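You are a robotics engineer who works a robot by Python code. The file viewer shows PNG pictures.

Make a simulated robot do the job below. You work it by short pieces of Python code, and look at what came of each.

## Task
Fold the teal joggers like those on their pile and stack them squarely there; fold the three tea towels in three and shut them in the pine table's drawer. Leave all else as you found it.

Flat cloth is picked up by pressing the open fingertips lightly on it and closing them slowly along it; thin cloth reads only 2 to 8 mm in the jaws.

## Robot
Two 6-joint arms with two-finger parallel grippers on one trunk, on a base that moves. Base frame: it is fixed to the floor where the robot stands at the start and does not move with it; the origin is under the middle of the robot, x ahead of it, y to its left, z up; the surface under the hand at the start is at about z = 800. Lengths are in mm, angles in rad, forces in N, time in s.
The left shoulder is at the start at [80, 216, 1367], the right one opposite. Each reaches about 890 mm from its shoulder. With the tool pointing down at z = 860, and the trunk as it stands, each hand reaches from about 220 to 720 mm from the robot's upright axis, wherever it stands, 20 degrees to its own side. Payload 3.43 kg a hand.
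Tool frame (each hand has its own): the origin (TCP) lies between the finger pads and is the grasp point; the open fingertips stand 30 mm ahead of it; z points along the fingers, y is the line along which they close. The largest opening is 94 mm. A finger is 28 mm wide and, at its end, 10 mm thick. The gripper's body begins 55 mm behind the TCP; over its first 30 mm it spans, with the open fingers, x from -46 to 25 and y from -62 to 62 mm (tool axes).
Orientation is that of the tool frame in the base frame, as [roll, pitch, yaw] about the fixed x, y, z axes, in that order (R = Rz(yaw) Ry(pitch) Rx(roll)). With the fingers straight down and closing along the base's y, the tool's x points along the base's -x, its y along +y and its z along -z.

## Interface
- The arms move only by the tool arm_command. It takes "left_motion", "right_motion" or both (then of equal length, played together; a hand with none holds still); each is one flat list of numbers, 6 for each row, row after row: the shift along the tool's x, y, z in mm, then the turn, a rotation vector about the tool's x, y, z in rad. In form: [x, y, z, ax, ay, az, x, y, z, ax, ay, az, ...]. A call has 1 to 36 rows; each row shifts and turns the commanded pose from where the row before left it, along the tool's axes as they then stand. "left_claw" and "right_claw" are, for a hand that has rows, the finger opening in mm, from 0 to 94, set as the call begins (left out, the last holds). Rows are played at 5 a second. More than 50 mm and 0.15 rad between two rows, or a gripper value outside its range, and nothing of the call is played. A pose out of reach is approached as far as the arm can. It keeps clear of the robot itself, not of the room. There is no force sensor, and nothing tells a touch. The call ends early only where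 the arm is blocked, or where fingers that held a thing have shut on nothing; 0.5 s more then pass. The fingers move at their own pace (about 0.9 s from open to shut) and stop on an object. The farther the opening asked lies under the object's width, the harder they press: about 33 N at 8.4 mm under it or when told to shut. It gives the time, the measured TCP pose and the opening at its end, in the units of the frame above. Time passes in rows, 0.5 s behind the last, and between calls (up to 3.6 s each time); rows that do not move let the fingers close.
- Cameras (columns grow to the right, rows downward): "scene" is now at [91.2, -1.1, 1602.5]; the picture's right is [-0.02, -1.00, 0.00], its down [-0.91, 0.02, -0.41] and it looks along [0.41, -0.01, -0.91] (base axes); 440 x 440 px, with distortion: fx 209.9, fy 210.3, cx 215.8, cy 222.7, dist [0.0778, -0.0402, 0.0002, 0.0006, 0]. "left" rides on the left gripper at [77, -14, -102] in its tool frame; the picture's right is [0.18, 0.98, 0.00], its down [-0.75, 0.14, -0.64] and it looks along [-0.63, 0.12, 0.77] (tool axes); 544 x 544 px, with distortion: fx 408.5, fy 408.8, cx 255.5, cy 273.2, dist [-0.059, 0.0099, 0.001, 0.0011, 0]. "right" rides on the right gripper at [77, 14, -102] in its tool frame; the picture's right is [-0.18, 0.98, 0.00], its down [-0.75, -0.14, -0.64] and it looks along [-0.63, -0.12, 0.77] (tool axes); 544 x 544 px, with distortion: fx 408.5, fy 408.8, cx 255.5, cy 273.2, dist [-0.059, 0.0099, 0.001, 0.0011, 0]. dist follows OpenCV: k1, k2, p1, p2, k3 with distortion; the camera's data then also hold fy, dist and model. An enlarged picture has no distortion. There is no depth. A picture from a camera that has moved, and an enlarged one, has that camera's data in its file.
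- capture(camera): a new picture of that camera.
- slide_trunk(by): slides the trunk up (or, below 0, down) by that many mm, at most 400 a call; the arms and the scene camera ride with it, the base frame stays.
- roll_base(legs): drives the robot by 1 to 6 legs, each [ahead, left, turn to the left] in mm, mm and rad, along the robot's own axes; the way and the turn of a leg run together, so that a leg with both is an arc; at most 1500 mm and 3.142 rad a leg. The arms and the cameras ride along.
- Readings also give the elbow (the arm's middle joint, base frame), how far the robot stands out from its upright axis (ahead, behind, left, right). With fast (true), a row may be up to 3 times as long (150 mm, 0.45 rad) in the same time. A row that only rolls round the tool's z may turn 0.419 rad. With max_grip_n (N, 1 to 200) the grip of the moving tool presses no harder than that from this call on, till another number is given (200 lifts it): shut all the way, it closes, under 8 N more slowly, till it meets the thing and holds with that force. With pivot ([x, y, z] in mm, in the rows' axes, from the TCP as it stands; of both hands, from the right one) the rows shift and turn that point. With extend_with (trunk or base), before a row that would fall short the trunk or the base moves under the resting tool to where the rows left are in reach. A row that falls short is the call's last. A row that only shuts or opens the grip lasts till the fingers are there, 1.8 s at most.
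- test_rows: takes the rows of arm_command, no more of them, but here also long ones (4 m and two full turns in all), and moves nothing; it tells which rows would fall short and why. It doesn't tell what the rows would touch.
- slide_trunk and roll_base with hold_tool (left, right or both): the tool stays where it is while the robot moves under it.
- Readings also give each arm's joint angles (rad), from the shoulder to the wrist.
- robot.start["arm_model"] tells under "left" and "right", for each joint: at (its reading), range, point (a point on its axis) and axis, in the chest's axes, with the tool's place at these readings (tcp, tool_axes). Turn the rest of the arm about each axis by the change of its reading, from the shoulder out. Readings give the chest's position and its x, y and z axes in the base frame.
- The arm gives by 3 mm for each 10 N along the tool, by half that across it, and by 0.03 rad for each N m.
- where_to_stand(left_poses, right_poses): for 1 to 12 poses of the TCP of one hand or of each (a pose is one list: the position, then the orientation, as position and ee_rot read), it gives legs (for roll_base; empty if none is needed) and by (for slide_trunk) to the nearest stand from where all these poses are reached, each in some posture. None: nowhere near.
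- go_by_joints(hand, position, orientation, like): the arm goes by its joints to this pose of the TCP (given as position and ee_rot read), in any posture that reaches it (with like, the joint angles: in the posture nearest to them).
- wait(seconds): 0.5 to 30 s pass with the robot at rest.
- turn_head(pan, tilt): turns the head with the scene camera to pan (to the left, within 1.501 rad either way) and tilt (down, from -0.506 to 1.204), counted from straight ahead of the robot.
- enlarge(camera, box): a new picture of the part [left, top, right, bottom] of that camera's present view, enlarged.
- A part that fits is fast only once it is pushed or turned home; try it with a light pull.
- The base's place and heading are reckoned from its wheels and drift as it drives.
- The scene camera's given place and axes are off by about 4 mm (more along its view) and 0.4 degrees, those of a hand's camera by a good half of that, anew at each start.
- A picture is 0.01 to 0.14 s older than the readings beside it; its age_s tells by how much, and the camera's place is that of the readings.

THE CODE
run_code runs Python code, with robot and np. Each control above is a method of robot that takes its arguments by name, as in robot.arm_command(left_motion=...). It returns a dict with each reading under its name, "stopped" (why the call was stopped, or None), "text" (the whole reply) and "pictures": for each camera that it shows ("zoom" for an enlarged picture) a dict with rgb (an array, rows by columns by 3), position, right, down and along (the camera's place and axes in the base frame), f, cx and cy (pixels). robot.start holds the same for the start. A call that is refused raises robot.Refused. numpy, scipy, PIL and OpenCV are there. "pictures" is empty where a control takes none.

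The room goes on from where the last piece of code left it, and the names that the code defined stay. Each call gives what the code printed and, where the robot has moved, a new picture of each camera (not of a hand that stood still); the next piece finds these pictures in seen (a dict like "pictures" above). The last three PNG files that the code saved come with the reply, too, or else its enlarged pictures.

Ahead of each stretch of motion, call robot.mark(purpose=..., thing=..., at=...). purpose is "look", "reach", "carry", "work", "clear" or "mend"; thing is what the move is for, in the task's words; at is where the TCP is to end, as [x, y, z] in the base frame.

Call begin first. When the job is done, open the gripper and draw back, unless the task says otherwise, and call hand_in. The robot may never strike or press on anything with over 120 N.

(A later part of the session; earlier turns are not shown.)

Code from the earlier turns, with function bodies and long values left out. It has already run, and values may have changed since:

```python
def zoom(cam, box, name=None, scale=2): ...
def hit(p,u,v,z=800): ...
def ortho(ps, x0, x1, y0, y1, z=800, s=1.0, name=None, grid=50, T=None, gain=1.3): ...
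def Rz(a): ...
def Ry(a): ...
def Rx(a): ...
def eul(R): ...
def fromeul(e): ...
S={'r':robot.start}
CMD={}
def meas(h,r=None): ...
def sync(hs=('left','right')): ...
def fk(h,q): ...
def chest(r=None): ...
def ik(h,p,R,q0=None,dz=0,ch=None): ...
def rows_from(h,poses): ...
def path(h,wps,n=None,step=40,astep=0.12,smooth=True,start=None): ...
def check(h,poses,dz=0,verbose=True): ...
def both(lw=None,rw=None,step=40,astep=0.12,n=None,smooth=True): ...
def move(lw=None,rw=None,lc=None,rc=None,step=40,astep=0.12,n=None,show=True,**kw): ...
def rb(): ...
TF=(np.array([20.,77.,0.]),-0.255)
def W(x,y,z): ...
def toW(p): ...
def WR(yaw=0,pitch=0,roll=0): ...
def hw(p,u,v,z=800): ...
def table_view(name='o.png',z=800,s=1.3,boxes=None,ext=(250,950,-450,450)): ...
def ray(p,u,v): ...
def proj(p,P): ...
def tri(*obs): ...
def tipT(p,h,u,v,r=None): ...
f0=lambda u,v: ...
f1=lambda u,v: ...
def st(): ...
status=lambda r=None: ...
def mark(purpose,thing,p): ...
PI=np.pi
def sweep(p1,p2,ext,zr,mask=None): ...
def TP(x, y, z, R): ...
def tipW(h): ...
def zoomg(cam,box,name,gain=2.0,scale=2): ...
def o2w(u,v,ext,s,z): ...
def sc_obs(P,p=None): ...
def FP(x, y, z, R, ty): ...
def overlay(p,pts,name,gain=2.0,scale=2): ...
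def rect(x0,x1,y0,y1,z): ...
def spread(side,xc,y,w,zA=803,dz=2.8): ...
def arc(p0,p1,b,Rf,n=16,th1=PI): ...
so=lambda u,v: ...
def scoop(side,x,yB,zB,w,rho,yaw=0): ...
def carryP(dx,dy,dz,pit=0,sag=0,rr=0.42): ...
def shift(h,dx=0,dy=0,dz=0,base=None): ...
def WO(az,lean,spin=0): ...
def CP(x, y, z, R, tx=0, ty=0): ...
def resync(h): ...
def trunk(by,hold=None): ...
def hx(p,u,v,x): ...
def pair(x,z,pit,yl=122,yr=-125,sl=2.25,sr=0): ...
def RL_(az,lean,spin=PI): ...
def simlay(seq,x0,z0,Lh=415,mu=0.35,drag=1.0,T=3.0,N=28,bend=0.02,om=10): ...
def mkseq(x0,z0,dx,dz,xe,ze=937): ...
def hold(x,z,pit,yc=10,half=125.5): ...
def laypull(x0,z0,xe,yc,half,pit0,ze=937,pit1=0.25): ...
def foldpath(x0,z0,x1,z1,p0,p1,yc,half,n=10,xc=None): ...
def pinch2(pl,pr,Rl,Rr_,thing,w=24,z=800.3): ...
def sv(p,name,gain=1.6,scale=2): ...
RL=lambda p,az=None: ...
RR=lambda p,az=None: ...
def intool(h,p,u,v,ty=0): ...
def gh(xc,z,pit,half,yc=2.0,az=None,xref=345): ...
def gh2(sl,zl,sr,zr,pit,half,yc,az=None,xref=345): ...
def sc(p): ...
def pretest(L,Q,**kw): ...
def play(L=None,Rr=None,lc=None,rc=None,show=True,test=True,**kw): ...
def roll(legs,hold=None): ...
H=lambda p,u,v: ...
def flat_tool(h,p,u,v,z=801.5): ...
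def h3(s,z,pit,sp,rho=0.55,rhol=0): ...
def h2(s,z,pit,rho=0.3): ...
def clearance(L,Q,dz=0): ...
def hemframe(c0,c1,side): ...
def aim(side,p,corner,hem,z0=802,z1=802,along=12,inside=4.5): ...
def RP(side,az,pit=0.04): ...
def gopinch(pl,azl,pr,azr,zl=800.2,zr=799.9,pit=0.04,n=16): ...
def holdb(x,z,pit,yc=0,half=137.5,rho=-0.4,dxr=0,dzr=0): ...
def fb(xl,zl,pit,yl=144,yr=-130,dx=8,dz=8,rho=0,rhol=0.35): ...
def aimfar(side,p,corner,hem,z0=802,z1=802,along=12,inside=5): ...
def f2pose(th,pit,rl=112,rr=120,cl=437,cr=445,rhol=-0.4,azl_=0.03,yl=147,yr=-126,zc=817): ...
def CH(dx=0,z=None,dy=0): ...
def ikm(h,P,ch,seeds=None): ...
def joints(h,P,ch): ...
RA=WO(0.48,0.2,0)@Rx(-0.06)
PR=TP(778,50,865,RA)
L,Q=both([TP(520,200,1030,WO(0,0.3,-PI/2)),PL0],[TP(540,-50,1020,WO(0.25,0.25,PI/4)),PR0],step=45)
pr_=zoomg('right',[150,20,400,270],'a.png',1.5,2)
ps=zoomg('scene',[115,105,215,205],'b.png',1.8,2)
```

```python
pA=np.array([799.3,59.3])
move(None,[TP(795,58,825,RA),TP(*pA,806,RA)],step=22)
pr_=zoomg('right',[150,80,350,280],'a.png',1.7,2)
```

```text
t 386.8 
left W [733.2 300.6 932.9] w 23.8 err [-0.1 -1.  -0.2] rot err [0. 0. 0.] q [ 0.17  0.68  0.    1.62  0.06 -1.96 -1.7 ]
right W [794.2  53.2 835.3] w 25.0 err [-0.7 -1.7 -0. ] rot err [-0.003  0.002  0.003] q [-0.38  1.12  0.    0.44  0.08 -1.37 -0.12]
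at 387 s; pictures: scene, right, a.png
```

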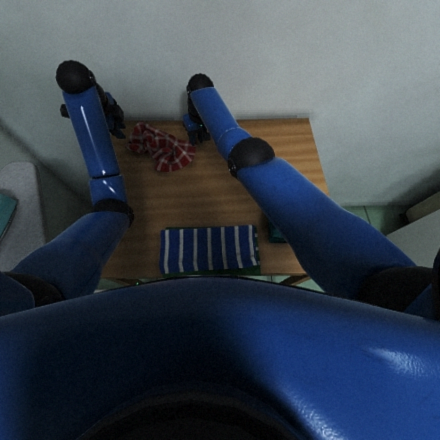

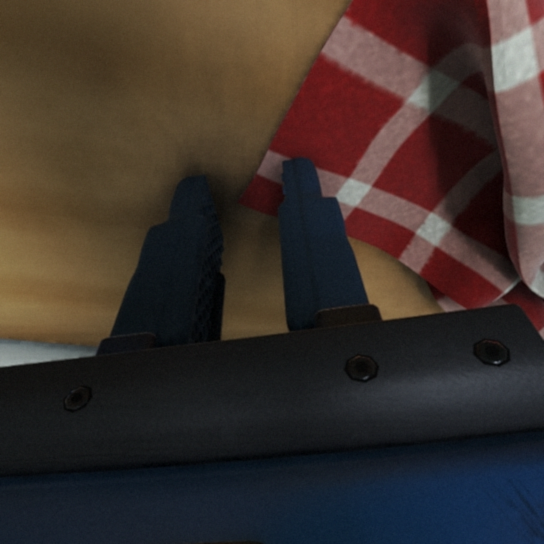

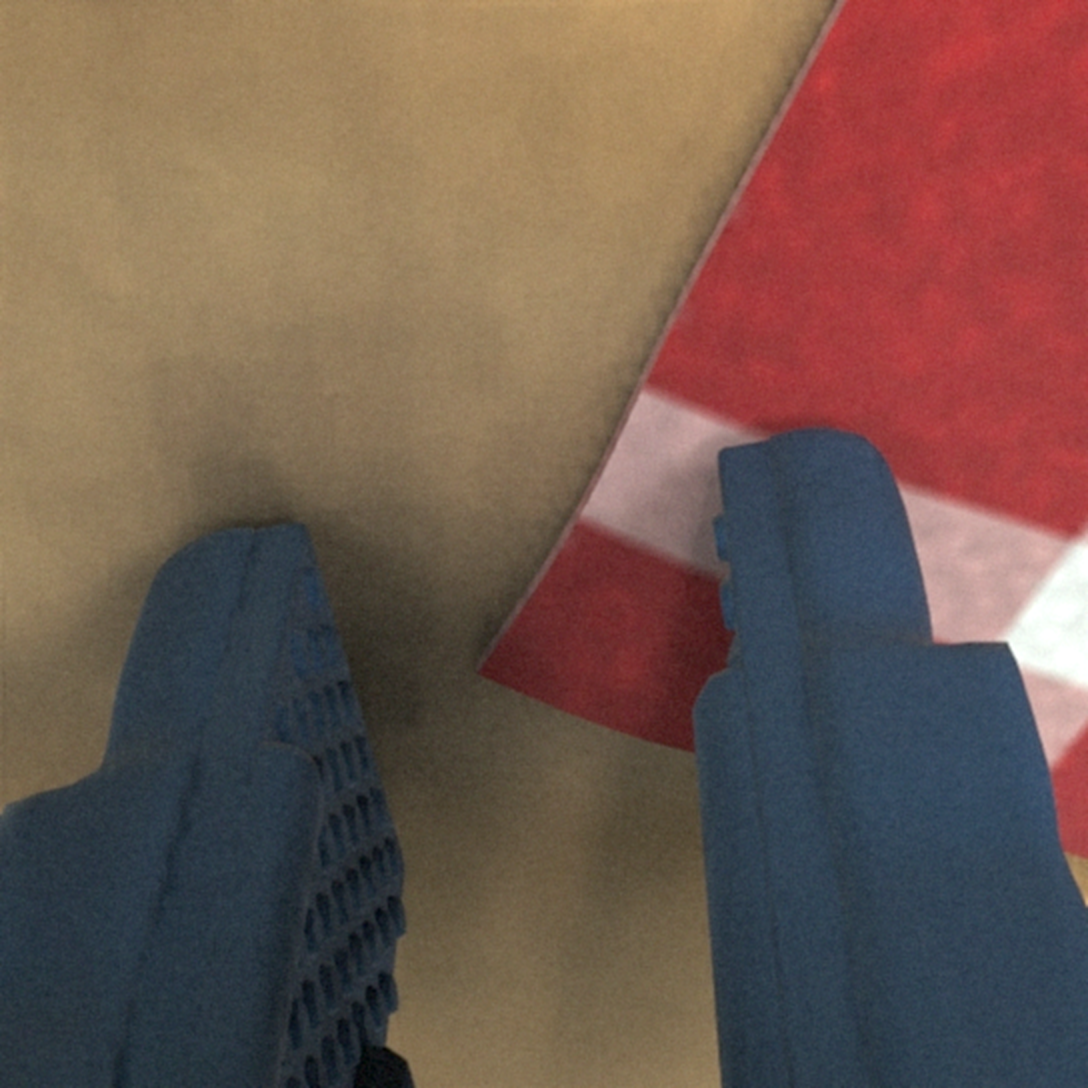

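```python
for z in (801.5,803,805): print(z,flat_tool('right',pr_,478,671,z),hw(pr_,239,335.5,z))
print(tipW('right'))
P,R=meas('right')
for (u,v) in ((304,525),(720,450)):
    d=R.T@ray(pr_,u/2,v/2); o=R.T@(np.array(pr_['position'])-P); print((o+d*(30-o[2])/d[2]).round(1))
```

```text
801.5 [ 1.1 -6.9 33.9] [801.4  51.5 801.5]
803 [ 2.1 -6.6 32.2] [800.2  51.  803. ]
805 [ 3.4 -6.3 29.9] [798.6  50.5 805. ]
[798.5  57.5 805.9]
[ 16.1 -15.2  30. ]
[16.3 12.4 30. ]
at 387 s; pictures: none, as the robot has not moved
```

```python
d=toW(CMD['right'][0]+RA@np.array([-5.5,1.8,0]))-toW(CMD['right'][0])
pA2=pA+d[:2]; print(pA2)
move(None,[TP(*pA2,805,RA),TP(*pA2,802.0,RA)],step=5)
play(None,[CMD['right']]*2,rc=0,max_grip_n=16)
pr_=zoomg('right',[150,80,350,280],'a.png',1.7,2)
```

```text
[803.23250043  63.37297459]
  unreachable right 2 [808. -67. 831.] 2.1 [-0.38  1.22  0.    0.22  0.08 -1.24 -0.13]
t 387.7 
left W [732.7 300.4 933.5] w 23.8 err [-0.6 -1.2  0.4] rot err [0. 0. 0.] q [ 0.17  0.68  0.    1.62  0.06 -1.96 -1.7 ]
right W [796.7  57.3 833.5] w 25.0 err [-2.1 -1.7  2.2] rot err [-0.003  0.     0.003] q [-0.38  1.22  0.    0.23  0.08 -1.26 -0.13]
t 389.3 
left W [732.7 300.4 933. ] w 23.8 err [-0.6 -1.2 -0.1] rot err [0. 0. 0.] q [ 0.17  0.68  0.    1.62  0.06 -1.96 -1.7 ]
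right W [796.8  57.8 833.9] w 0.0 err [-2.  -1.3  2.6] rot err [ 0.001 -0.001  0.004] q [-0.38  1.22  0.    0.23  0.09 -1.26 -0.13]
at 389 s; pictures: scene, right, a.png
```

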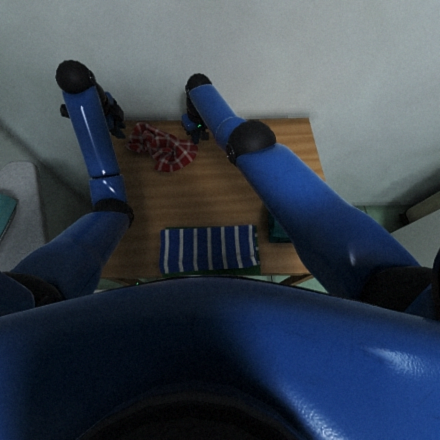

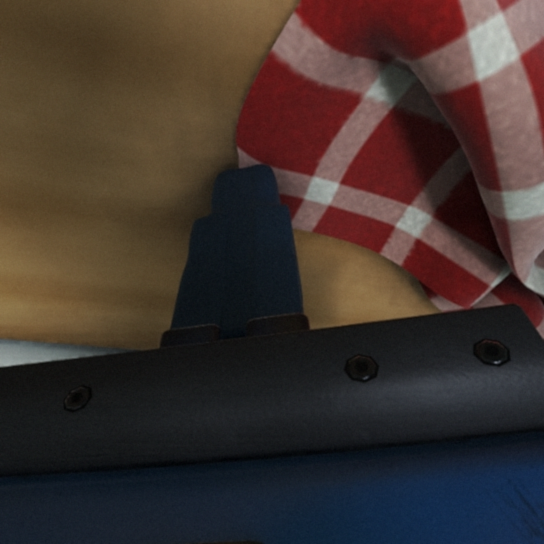

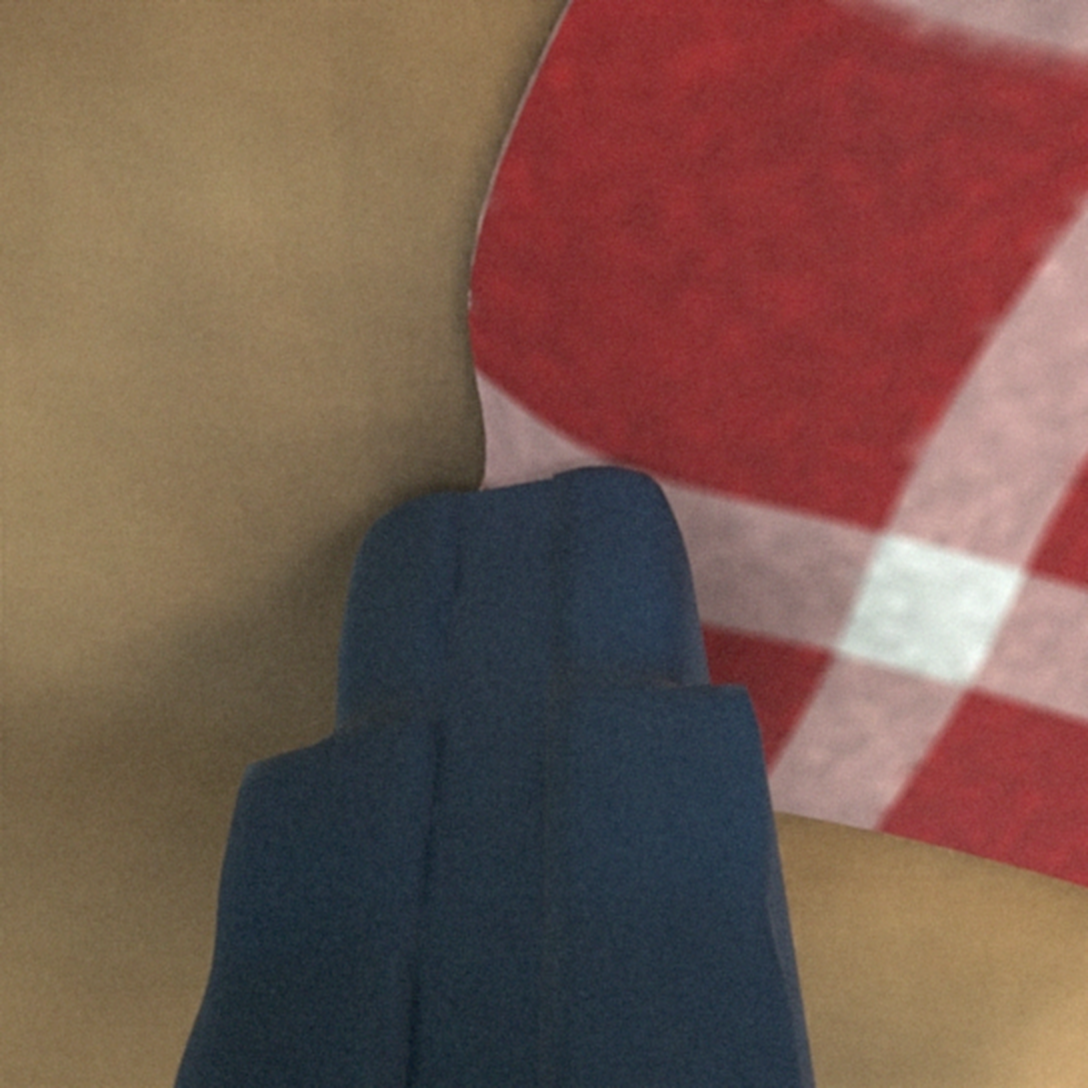

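```python
mark('mend','red tea towel',W(800,58,838))
RA=WO(0.48,0.26,0)@Rx(-0.06)
move(None,[TP(799,58,811,RA)],n=2,rc=25)
pr_=zoomg('right',[150,80,350,280],'a.png',1.7,2)
```

```text
t 390.3 
left W [733.4 300.7 932.6] w 23.8 err [ 0.1 -0.9 -0.5] rot err [0. 0. 0.] q [ 0.17  0.68  0.    1.62  0.06 -1.95 -1.7 ]
right W [792.3  51.7 839.6] w 25.0 err [-0.7 -1.1 -0.3] rot err [-0.    -0.    -0.002] q [-0.38  1.    0.    0.69  0.09 -1.44 -0.12]
at 390 s; pictures: scene, right, a.png
```

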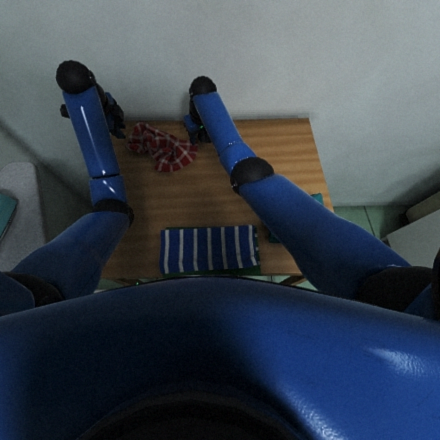

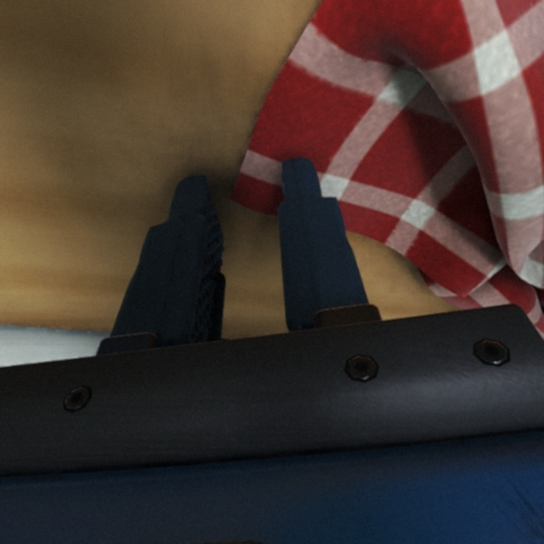

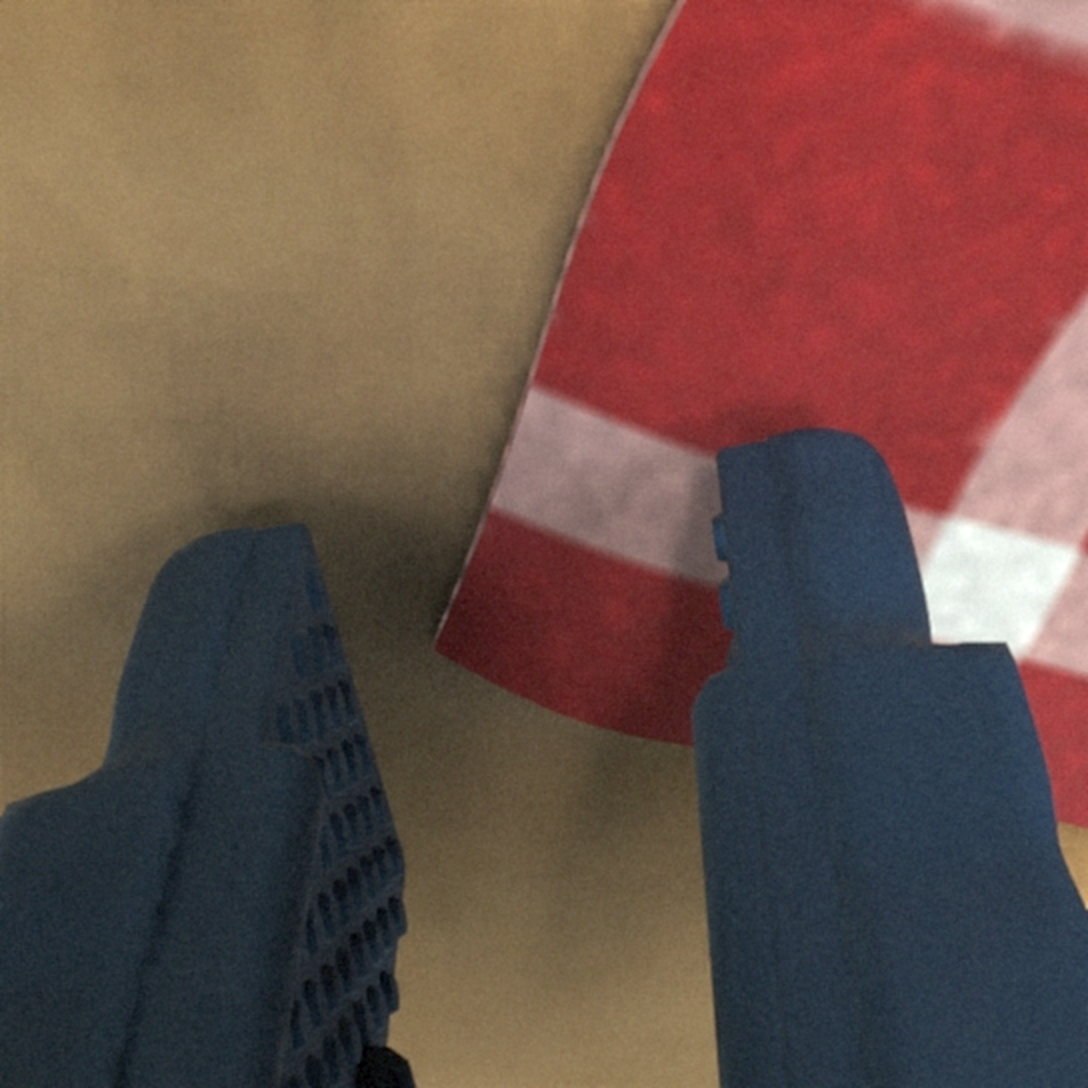

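```python
cA=hw(pr_,436/2,650/2,801.5); print(cA, flat_tool('right',pr_,436,650))
off=toW(W(0,0,0)+RA@np.array([8.5,-8.8,0]))
pA2=cA[:2]-off[:2]; print(pA2,off)
PP=TP(*pA2,802.5,RA); q,e,_=ik('right',*PP); print(q.round(2),e)
assert e<0.1 and q[3]>0.35
move(None,[TP(*pA2,807,RA),PP],step=5)
print(tipW('right'))
pr_=zoomg('right',[150,80,350,280],'a.png',1.7,2)
```

```text
[804.1  48.9 801.5] [  0.9 -10.2  38.6]
[807.20938402  60.42206543] [ -3.10938402 -11.52206543  -2.6951325 ]
[-0.38  1.08  0.    0.51  0.09 -1.34 -0.13] 2.886829574185263e-13
t 391.4 
left W [732.4 300.6 933.5] w 23.8 err [-0.9 -1.1  0.4] rot err [0. 0. 0.] q [ 0.17  0.68  0.    1.62  0.06 -1.95 -1.7 ]
right W [799.2  53.9 833.9] w 25.0 err [-2.  -1.3  2.5] rot err [-0.002 -0.002 -0.002] q [-0.38  1.06  0.    0.55  0.09 -1.36 -0.12]
[805.3  59.1 805. ]
at 391 s; pictures: scene, right, a.png
```

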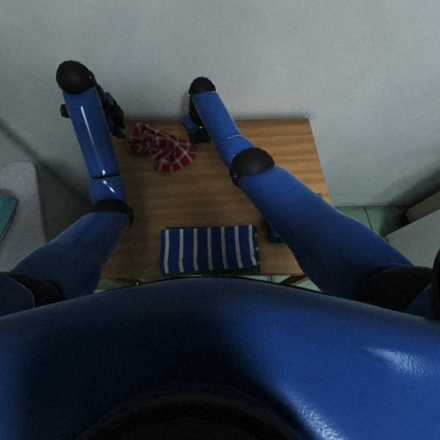

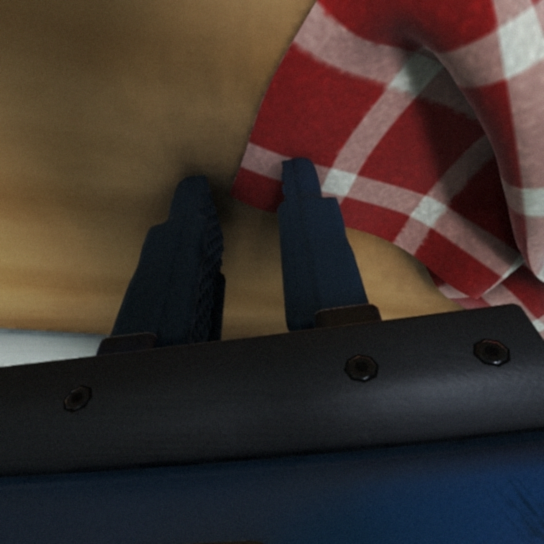

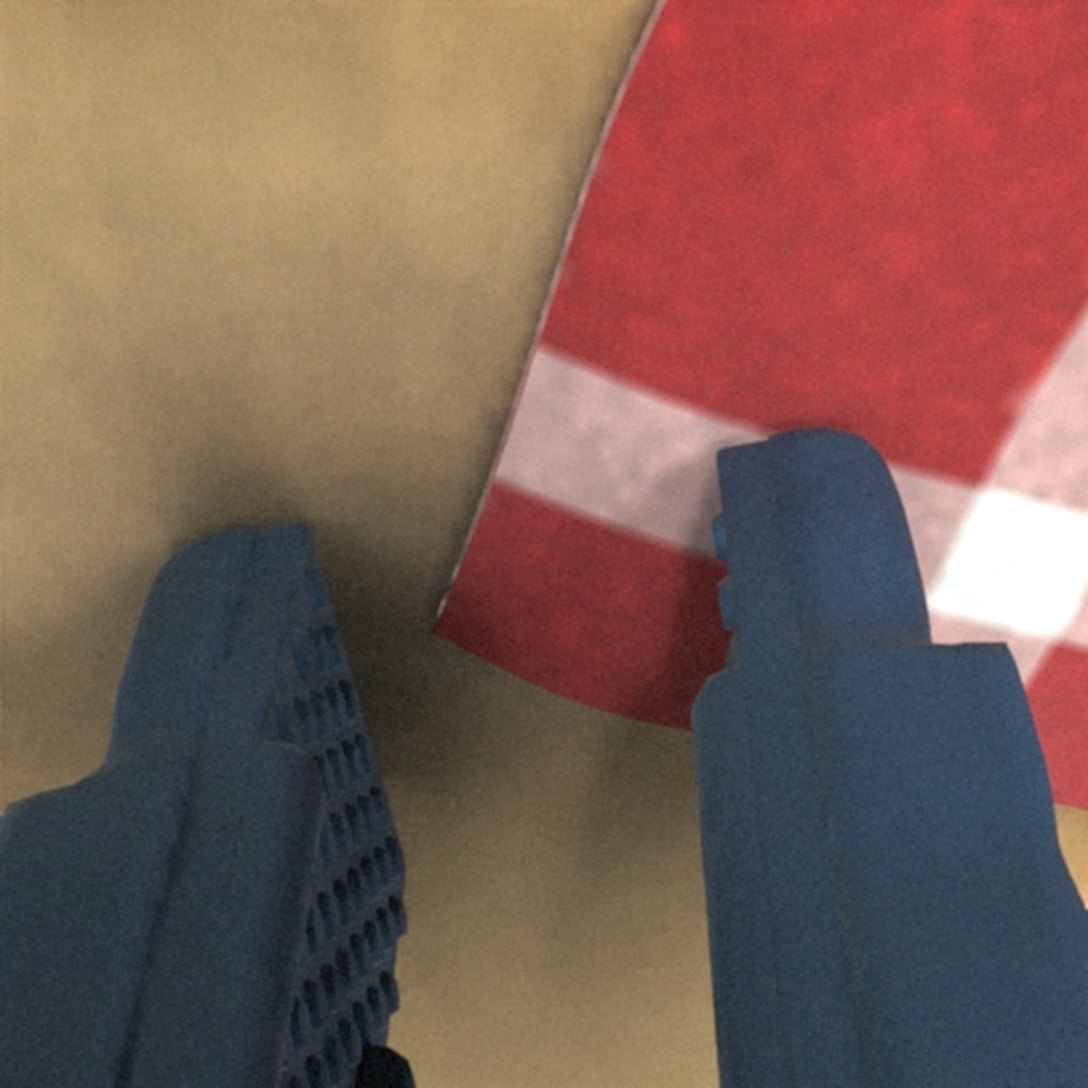

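```python
def presspose(x,y,az,lean,tilt=0,zlow=799.6,w=25):
    R=WO(0.48,lean,az-0.48-PI/2)@Rx(-tilt)
    low=min((R@np.array([a,b,0]))[2] for a in (-14,14) for b in (-5,5))
    return CP(x,y,zlow-low,R,0,w/2+5)
wp=[presspose(788,50,1.93,0.15,0.03),presspose(772,12,1.7,0.04),presspose(750,-52,1.2,0.0),presspose(735,-117,0.76,0.0)]
Q=path('right',wp,step=22,astep=0.12)
print(len(Q),check('right',Q)[0],pretest(None,Q))
for P in wp:
    q,e,pts=joints('right',P,chest()); print(round(e,1),q.round(2),pts[3],pts[4])
print([round(float(min((p+R@np.array([a,b,30]))[2] for a in (-14,14) for b in (12.5,22.5))),1) for p,R in Q])
```

```text
14 4.150986450426487e-11 every row is in reach
0.0 [-0.36  1.1   0.    0.47  0.05 -1.42 -0.01] [ 468. -100. 1070.] [ 563.  -64. 1033.]
0.0 [-0.33  1.04  0.    0.6   0.01 -1.6   0.2 ] [ 463. -112. 1050.] [ 562.  -79. 1020.]
0.0 [-0.25  0.85  0.    0.98  0.   -1.83  0.62] [ 437. -145.  989.] [ 541. -119.  979.]
0.0 [-0.16  0.73  0.    1.2   0.   -1.93  0.96] [ 416. -176.  956.] [ 523. -160.  958.]
[799.6, 799.6, 799.6, 799.6, 799.6, 799.6, 799.6, 799.6, 799.6, 799.6, 799.6, 799.6, 799.6, 799.6]
at 391 s; pictures: scene
```

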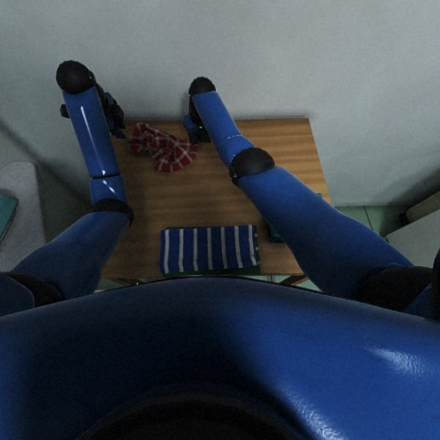

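```python
wp=[presspose(788,50,1.93,0.15,0.03,799.2),presspose(772,12,1.7,0.04,0,799.2),presspose(750,-52,1.2,0.0,0,799.2),presspose(735,-117,0.76,0.0,0,799.4)]
Q=path('right',wp,step=18,astep=0.11)
mark('work','red tea towel',Q[-1][0])
play(None,Q); print(tipW('right'))
ps=zoomg('scene',[115,100,295,240],'b.png',1.8,2)
```

```text
t 394.8 
left W [732.7 300.6 933.2] w 23.8 err [-0.6 -1.   0.1] rot err [0. 0. 0.] q [ 0.17  0.68  0.    1.62  0.06 -1.95 -1.7 ]
right W [ 721.8 -129.8  831.8] w 25.0 err [-0.5 -0.8  2.4] rot err [ 0.006 -0.003  0.001] q [-0.16  0.73  0.    1.22  0.01 -1.94  0.96]
[ 721.8 -129.6  801.8]
at 395 s; pictures: scene, right, b.png
```

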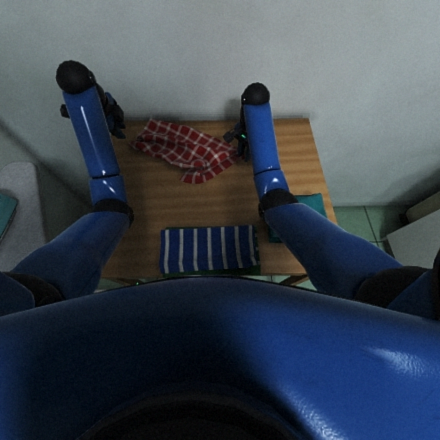

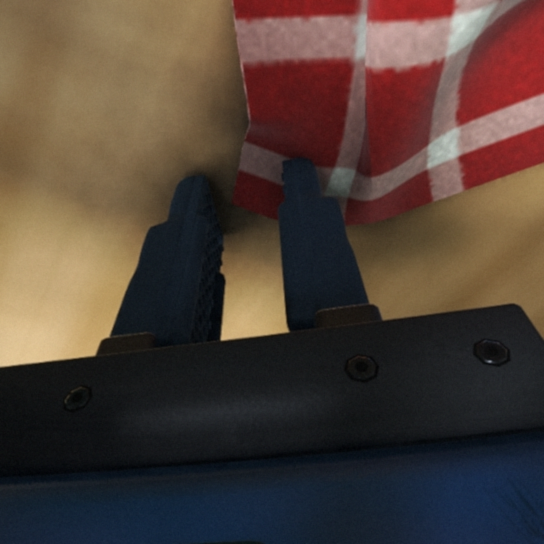

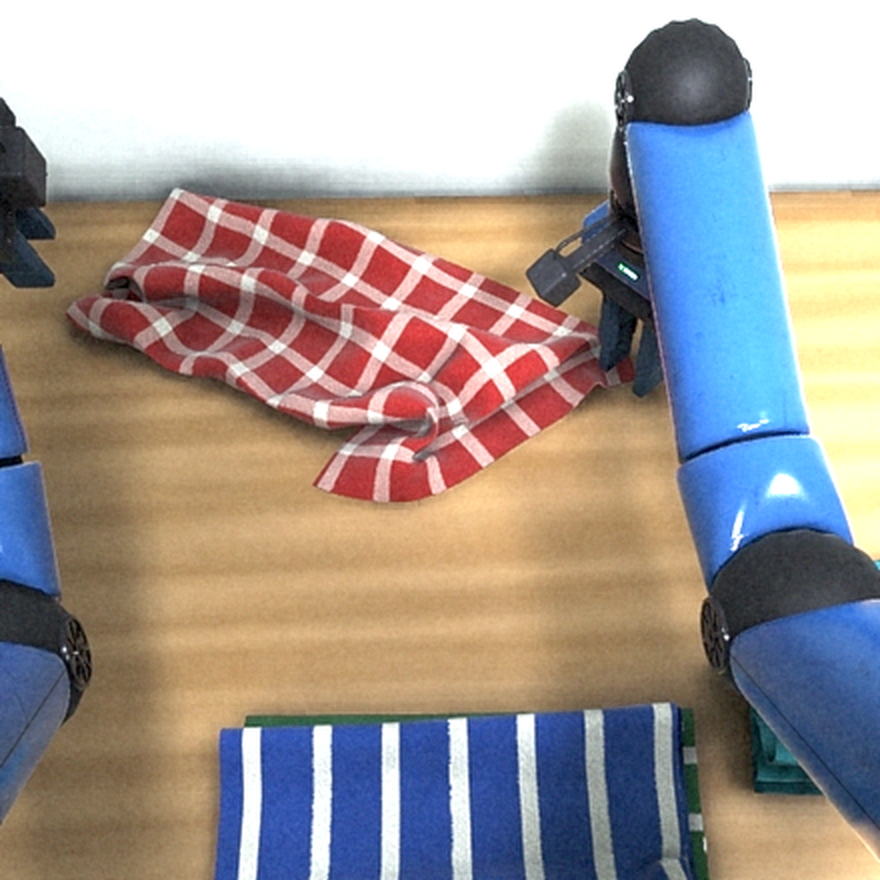

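```python
print('B',hw(ps,157,242.5,801))
pb=zoomg('scene',[165,150,225,195],'b.png',1.5,2)
pr_=zoomg('right',[150,80,350,280],'a.png',1.5,2)
```

```text
B [616.1 118.  801. ]
at 395 s; pictures: b.png, a.png
```

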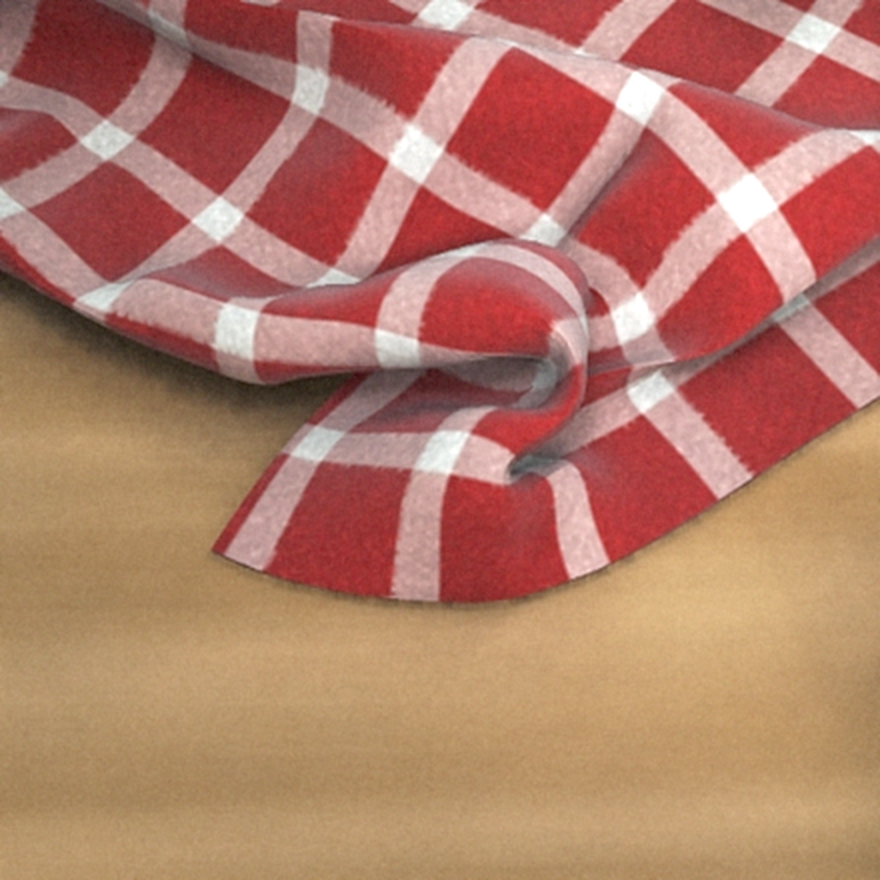

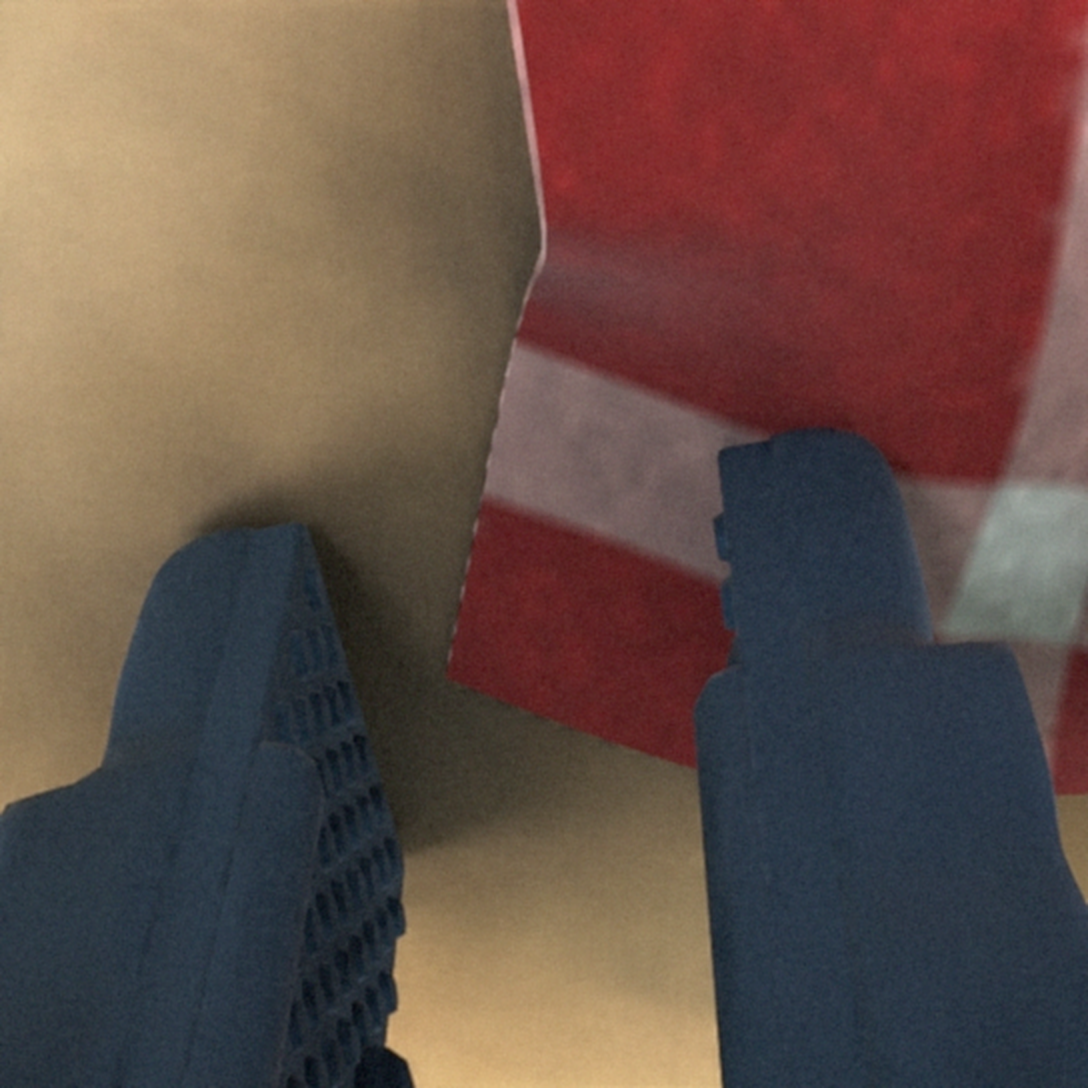

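```python
print(flat_tool('right',pr_,447,680))
RA2=WO(0.76,0.06,-PI/2)
tp=toW(CMD['right'][0]+30*CMD['right'][1][:,2]); print(tp)
mark('reach','red tea towel',CMD['right'][0])
play(None,[TP(tp[0],tp[1],799.7,RA2)],show=False)
play(None,[CMD['right']]*2,rc=0,max_grip_n=16); print(tipW('right'))
pr_=zoomg('right',[150,80,350,280],'a.png',1.5,2)
```

```text
[ 2.3 -9.1 30.3]
[ 722.31536981 -129.05612529  799.4       ]
t 397.1 
left W [732.8 300.9 933. ] w 23.8 err [-0.5 -0.7 -0.1] rot err [0. 0. 0.] q [ 0.17  0.68  0.    1.62  0.06 -1.95 -1.7 ]
right W [ 720.2 -131.2  831.6] w 2.0 err [-0.8 -0.9  2. ] rot err [ 0.001 -0.007  0.004] q [-0.14  0.69  0.    1.29  0.04 -1.92  0.96]
[ 721.7 -129.8  801.7]
at 397 s; pictures: scene, right, a.png
```

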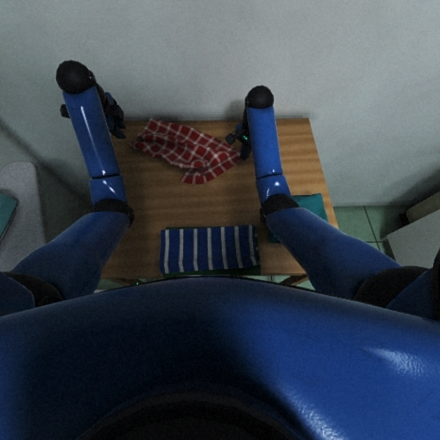

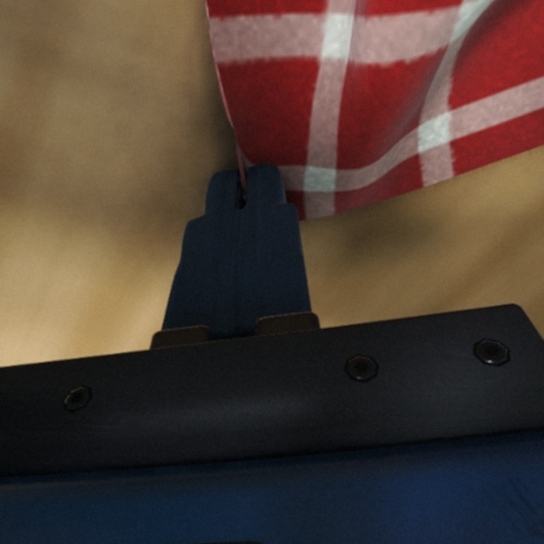

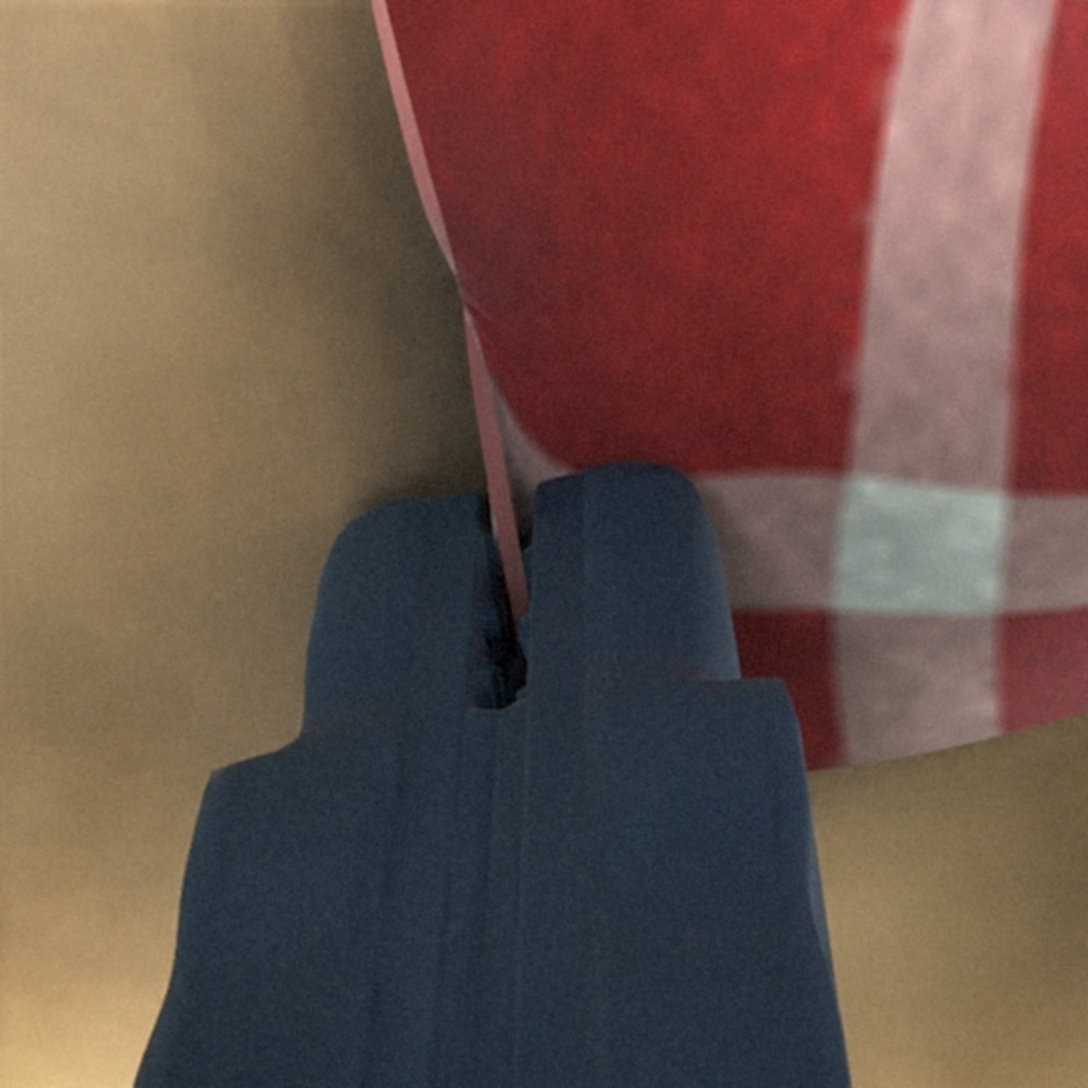

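```python
cB=hw(pb,212/2,553/2,801); hB=hw(pb,330/2,590/2,801); lB=hw(pb,290/2,440/2,802); print(cB,hB,lB)
mark('reach','red tea towel',W(cB[0],cB[1],832))
trunk(160,hold='both'); st(); print(tipW('right'))
```

```text
[615.6 118.8 801. ] [604.   89.3 801. ] [648.7 100.7 802. ]
chest z 1359.7
t 400.1 
left W [732.6 301.1 932.6] w 23.8 err [-0.3 -1.   0.7] rot err [0. 0. 0.] q [ 0.18  0.5   0.    1.4   0.06 -1.55 -1.73]
right W [ 720.2 -131.2  831.6] w 2.0 err [-0.3 -1.   0.7] rot err [0. 0. 0.] q [-0.14  0.66  0.    0.83  0.04 -1.44  0.94]
[ 721.7 -129.8  801.7]
at 400 s; pictures: scene
```

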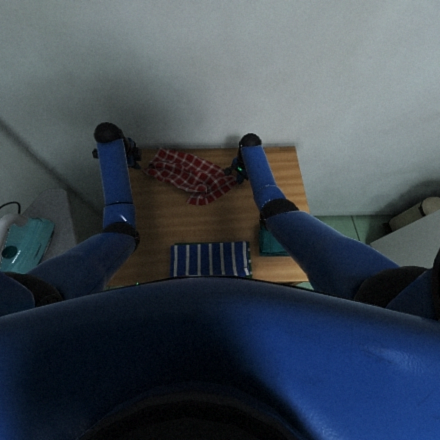

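```python
RB=RP('left',-0.97,0.06)
move([TP(650,170,880,WO(-0.7,0.15,-PI/2)),TP(620,110,826,RB)],None,step=40,lc=25)
pl_=zoomg('left',[170,60,390,280],'a.png',1.6,2)
```

```text
t 403.2 
left W [618.3 110.5 857.9] w 23.8 err [-0.7 -0.9  2. ] rot err [-0.002 -0.001  0.   ] q [-0.19  0.32  0.    1.47  0.04 -1.75 -2.33]
right W [ 720.3 -131.2  831.6] w 2.0 err [-0.2 -1.   0.7] rot err [0. 0. 0.] q [-0.14  0.66  0.    0.83  0.04 -1.44  0.94]
at 403 s; pictures: scene, left, a.png
```

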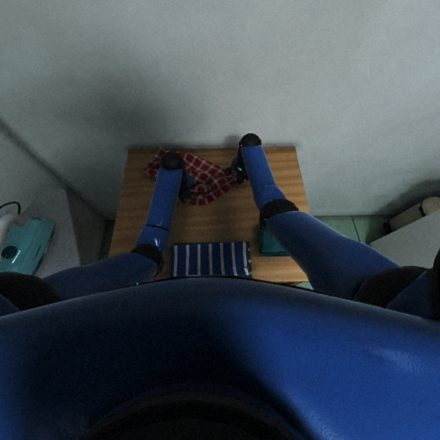

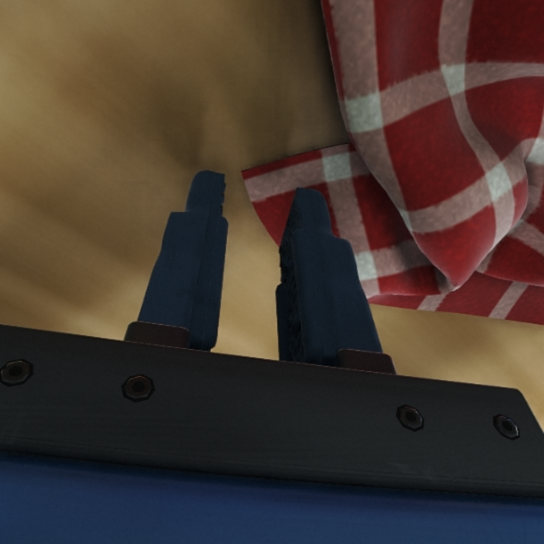

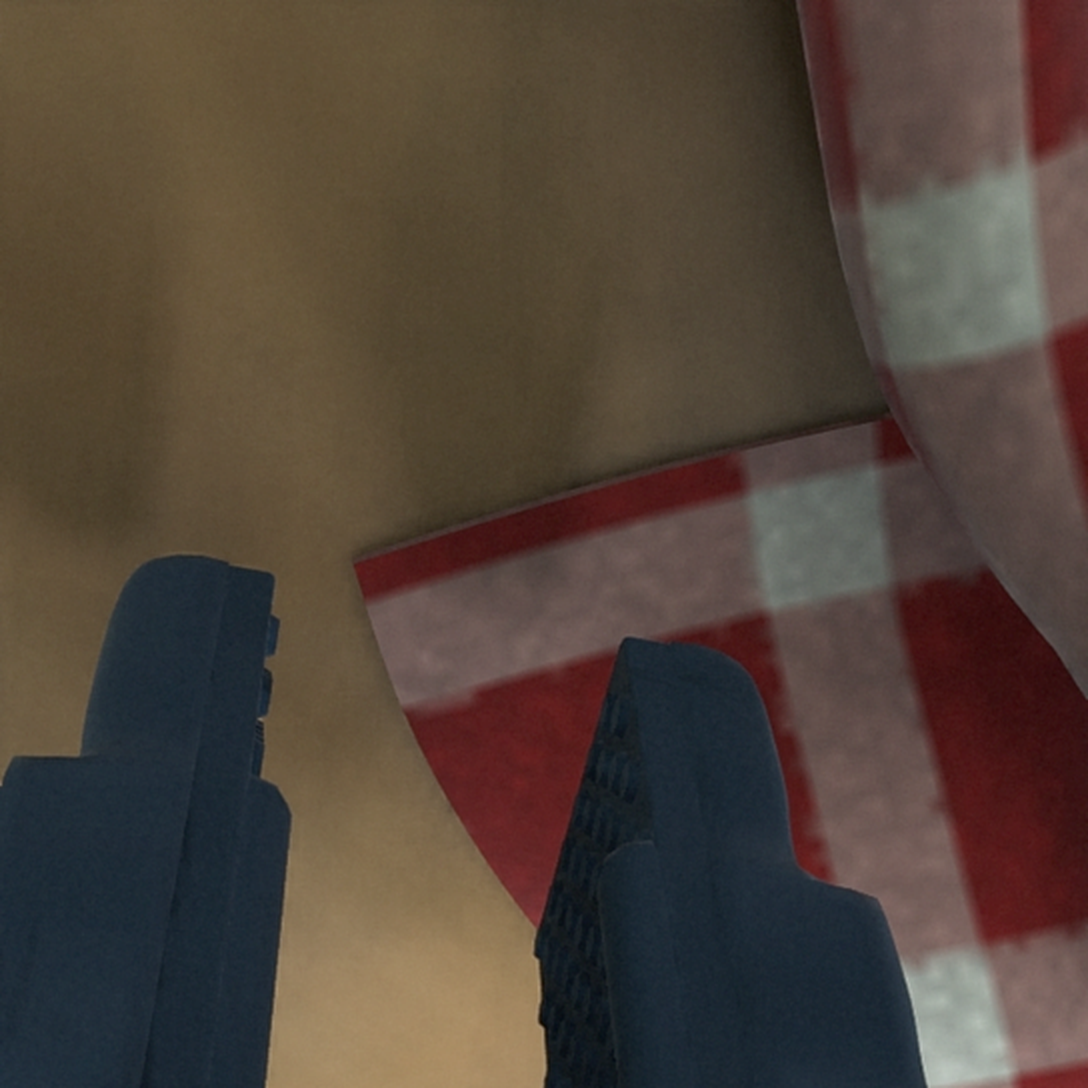

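```python
def errW(h): 
    p,R=meas(h); return (p-CMD[h][0])@Rz(TF[1])
c=hw(pl_,355/2,561/2,801.5); hm=hw(pl_,440/2,780/2,801.5); lg=hw(pl_,600/2,485/2,801.5)
a1=np.arctan2(*(hm-c)[1::-1]); a2=np.arctan2(*(lg-c)[1::-1]); print(c,a1,a2)
az=a1+PI/2-0.6; print(az)
pt=c[:2]+7.5*np.array([np.cos(az),np.sin(az)]); e=errW('left'); print(pt,e)
RB=RP('left',az,0.06)
move([TP(pt[0]-e[0],pt[1]-e[1],806-e[2],RB),TP(pt[0]-e[0],pt[1]-e[1],799.8-e[2],RB)],None,step=10)
print(tipW('left'))
pl_=zoomg('left',[170,80,370,280],'a.png',1.6,2)
```

```text
[616.9 112.8 801.5] -2.036337872925124 -0.490500656816943
-1.0655415461302273
[620.53022802 106.23711614] [-0.67229047 -0.94333017  1.9539838 ]
t 404.4 
left W [619.4 107.6 831.8] w 23.8 err [-0.9 -1.1  4. ] rot err [-0.002 -0.    -0.002] q [-0.2   0.33  0.    1.38  0.05 -1.67 -2.43]
right W [ 720.1 -131.2  831.6] w 2.0 err [-0.4 -1.   0.7] rot err [-0.002 -0.001 -0.   ] q [-0.14  0.66  0.    0.83  0.04 -1.44  0.94]
[620.3 106.  801.9]
at 404 s; pictures: scene, left, a.png
```

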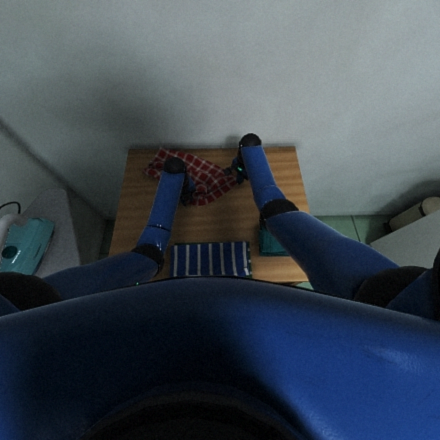

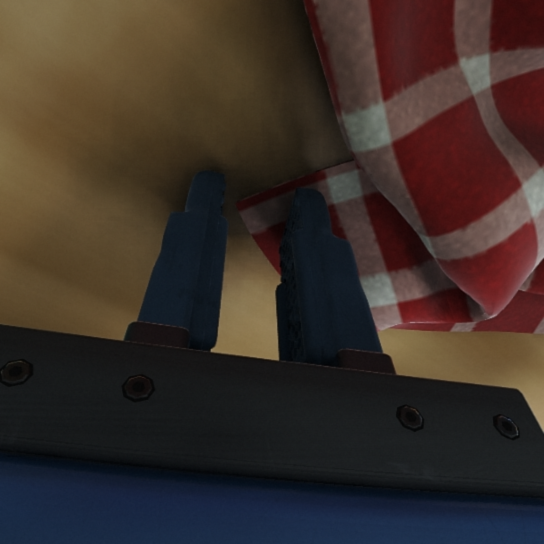

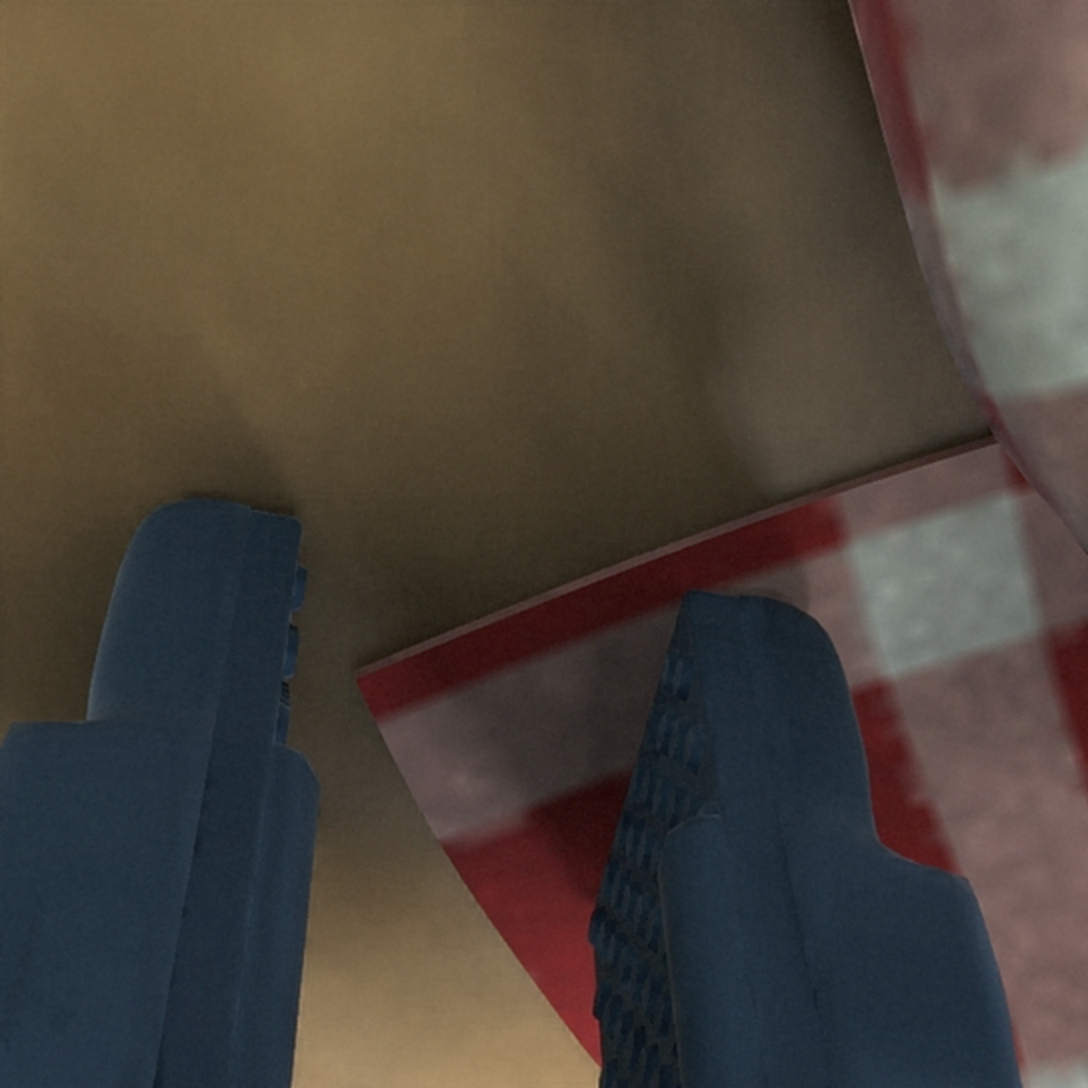

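```python
print(flat_tool('left',pl_,357,676))
play([CMD['left']]*2,None,lc=0,max_grip_n=16)
pl_=zoomg('left',[170,80,370,280],'a.png',1.6,2)
```

```text
[-0.1 -7.9 29.9]
t 406.2 
left W [619.8 107.4 831.9] w 1.6 err [-0.5 -1.3  4.1] rot err [-0.004 -0.003 -0.002] q [-0.2   0.33  0.    1.38  0.05 -1.67 -2.43]
right W [ 720.1 -131.2  831.6] w 2.0 err [-0.4 -1.   0.7] rot err [-0.002 -0.001 -0.   ] q [-0.14  0.66  0.    0.83  0.04 -1.44  0.94]
at 406 s; pictures: scene, left, a.png
```

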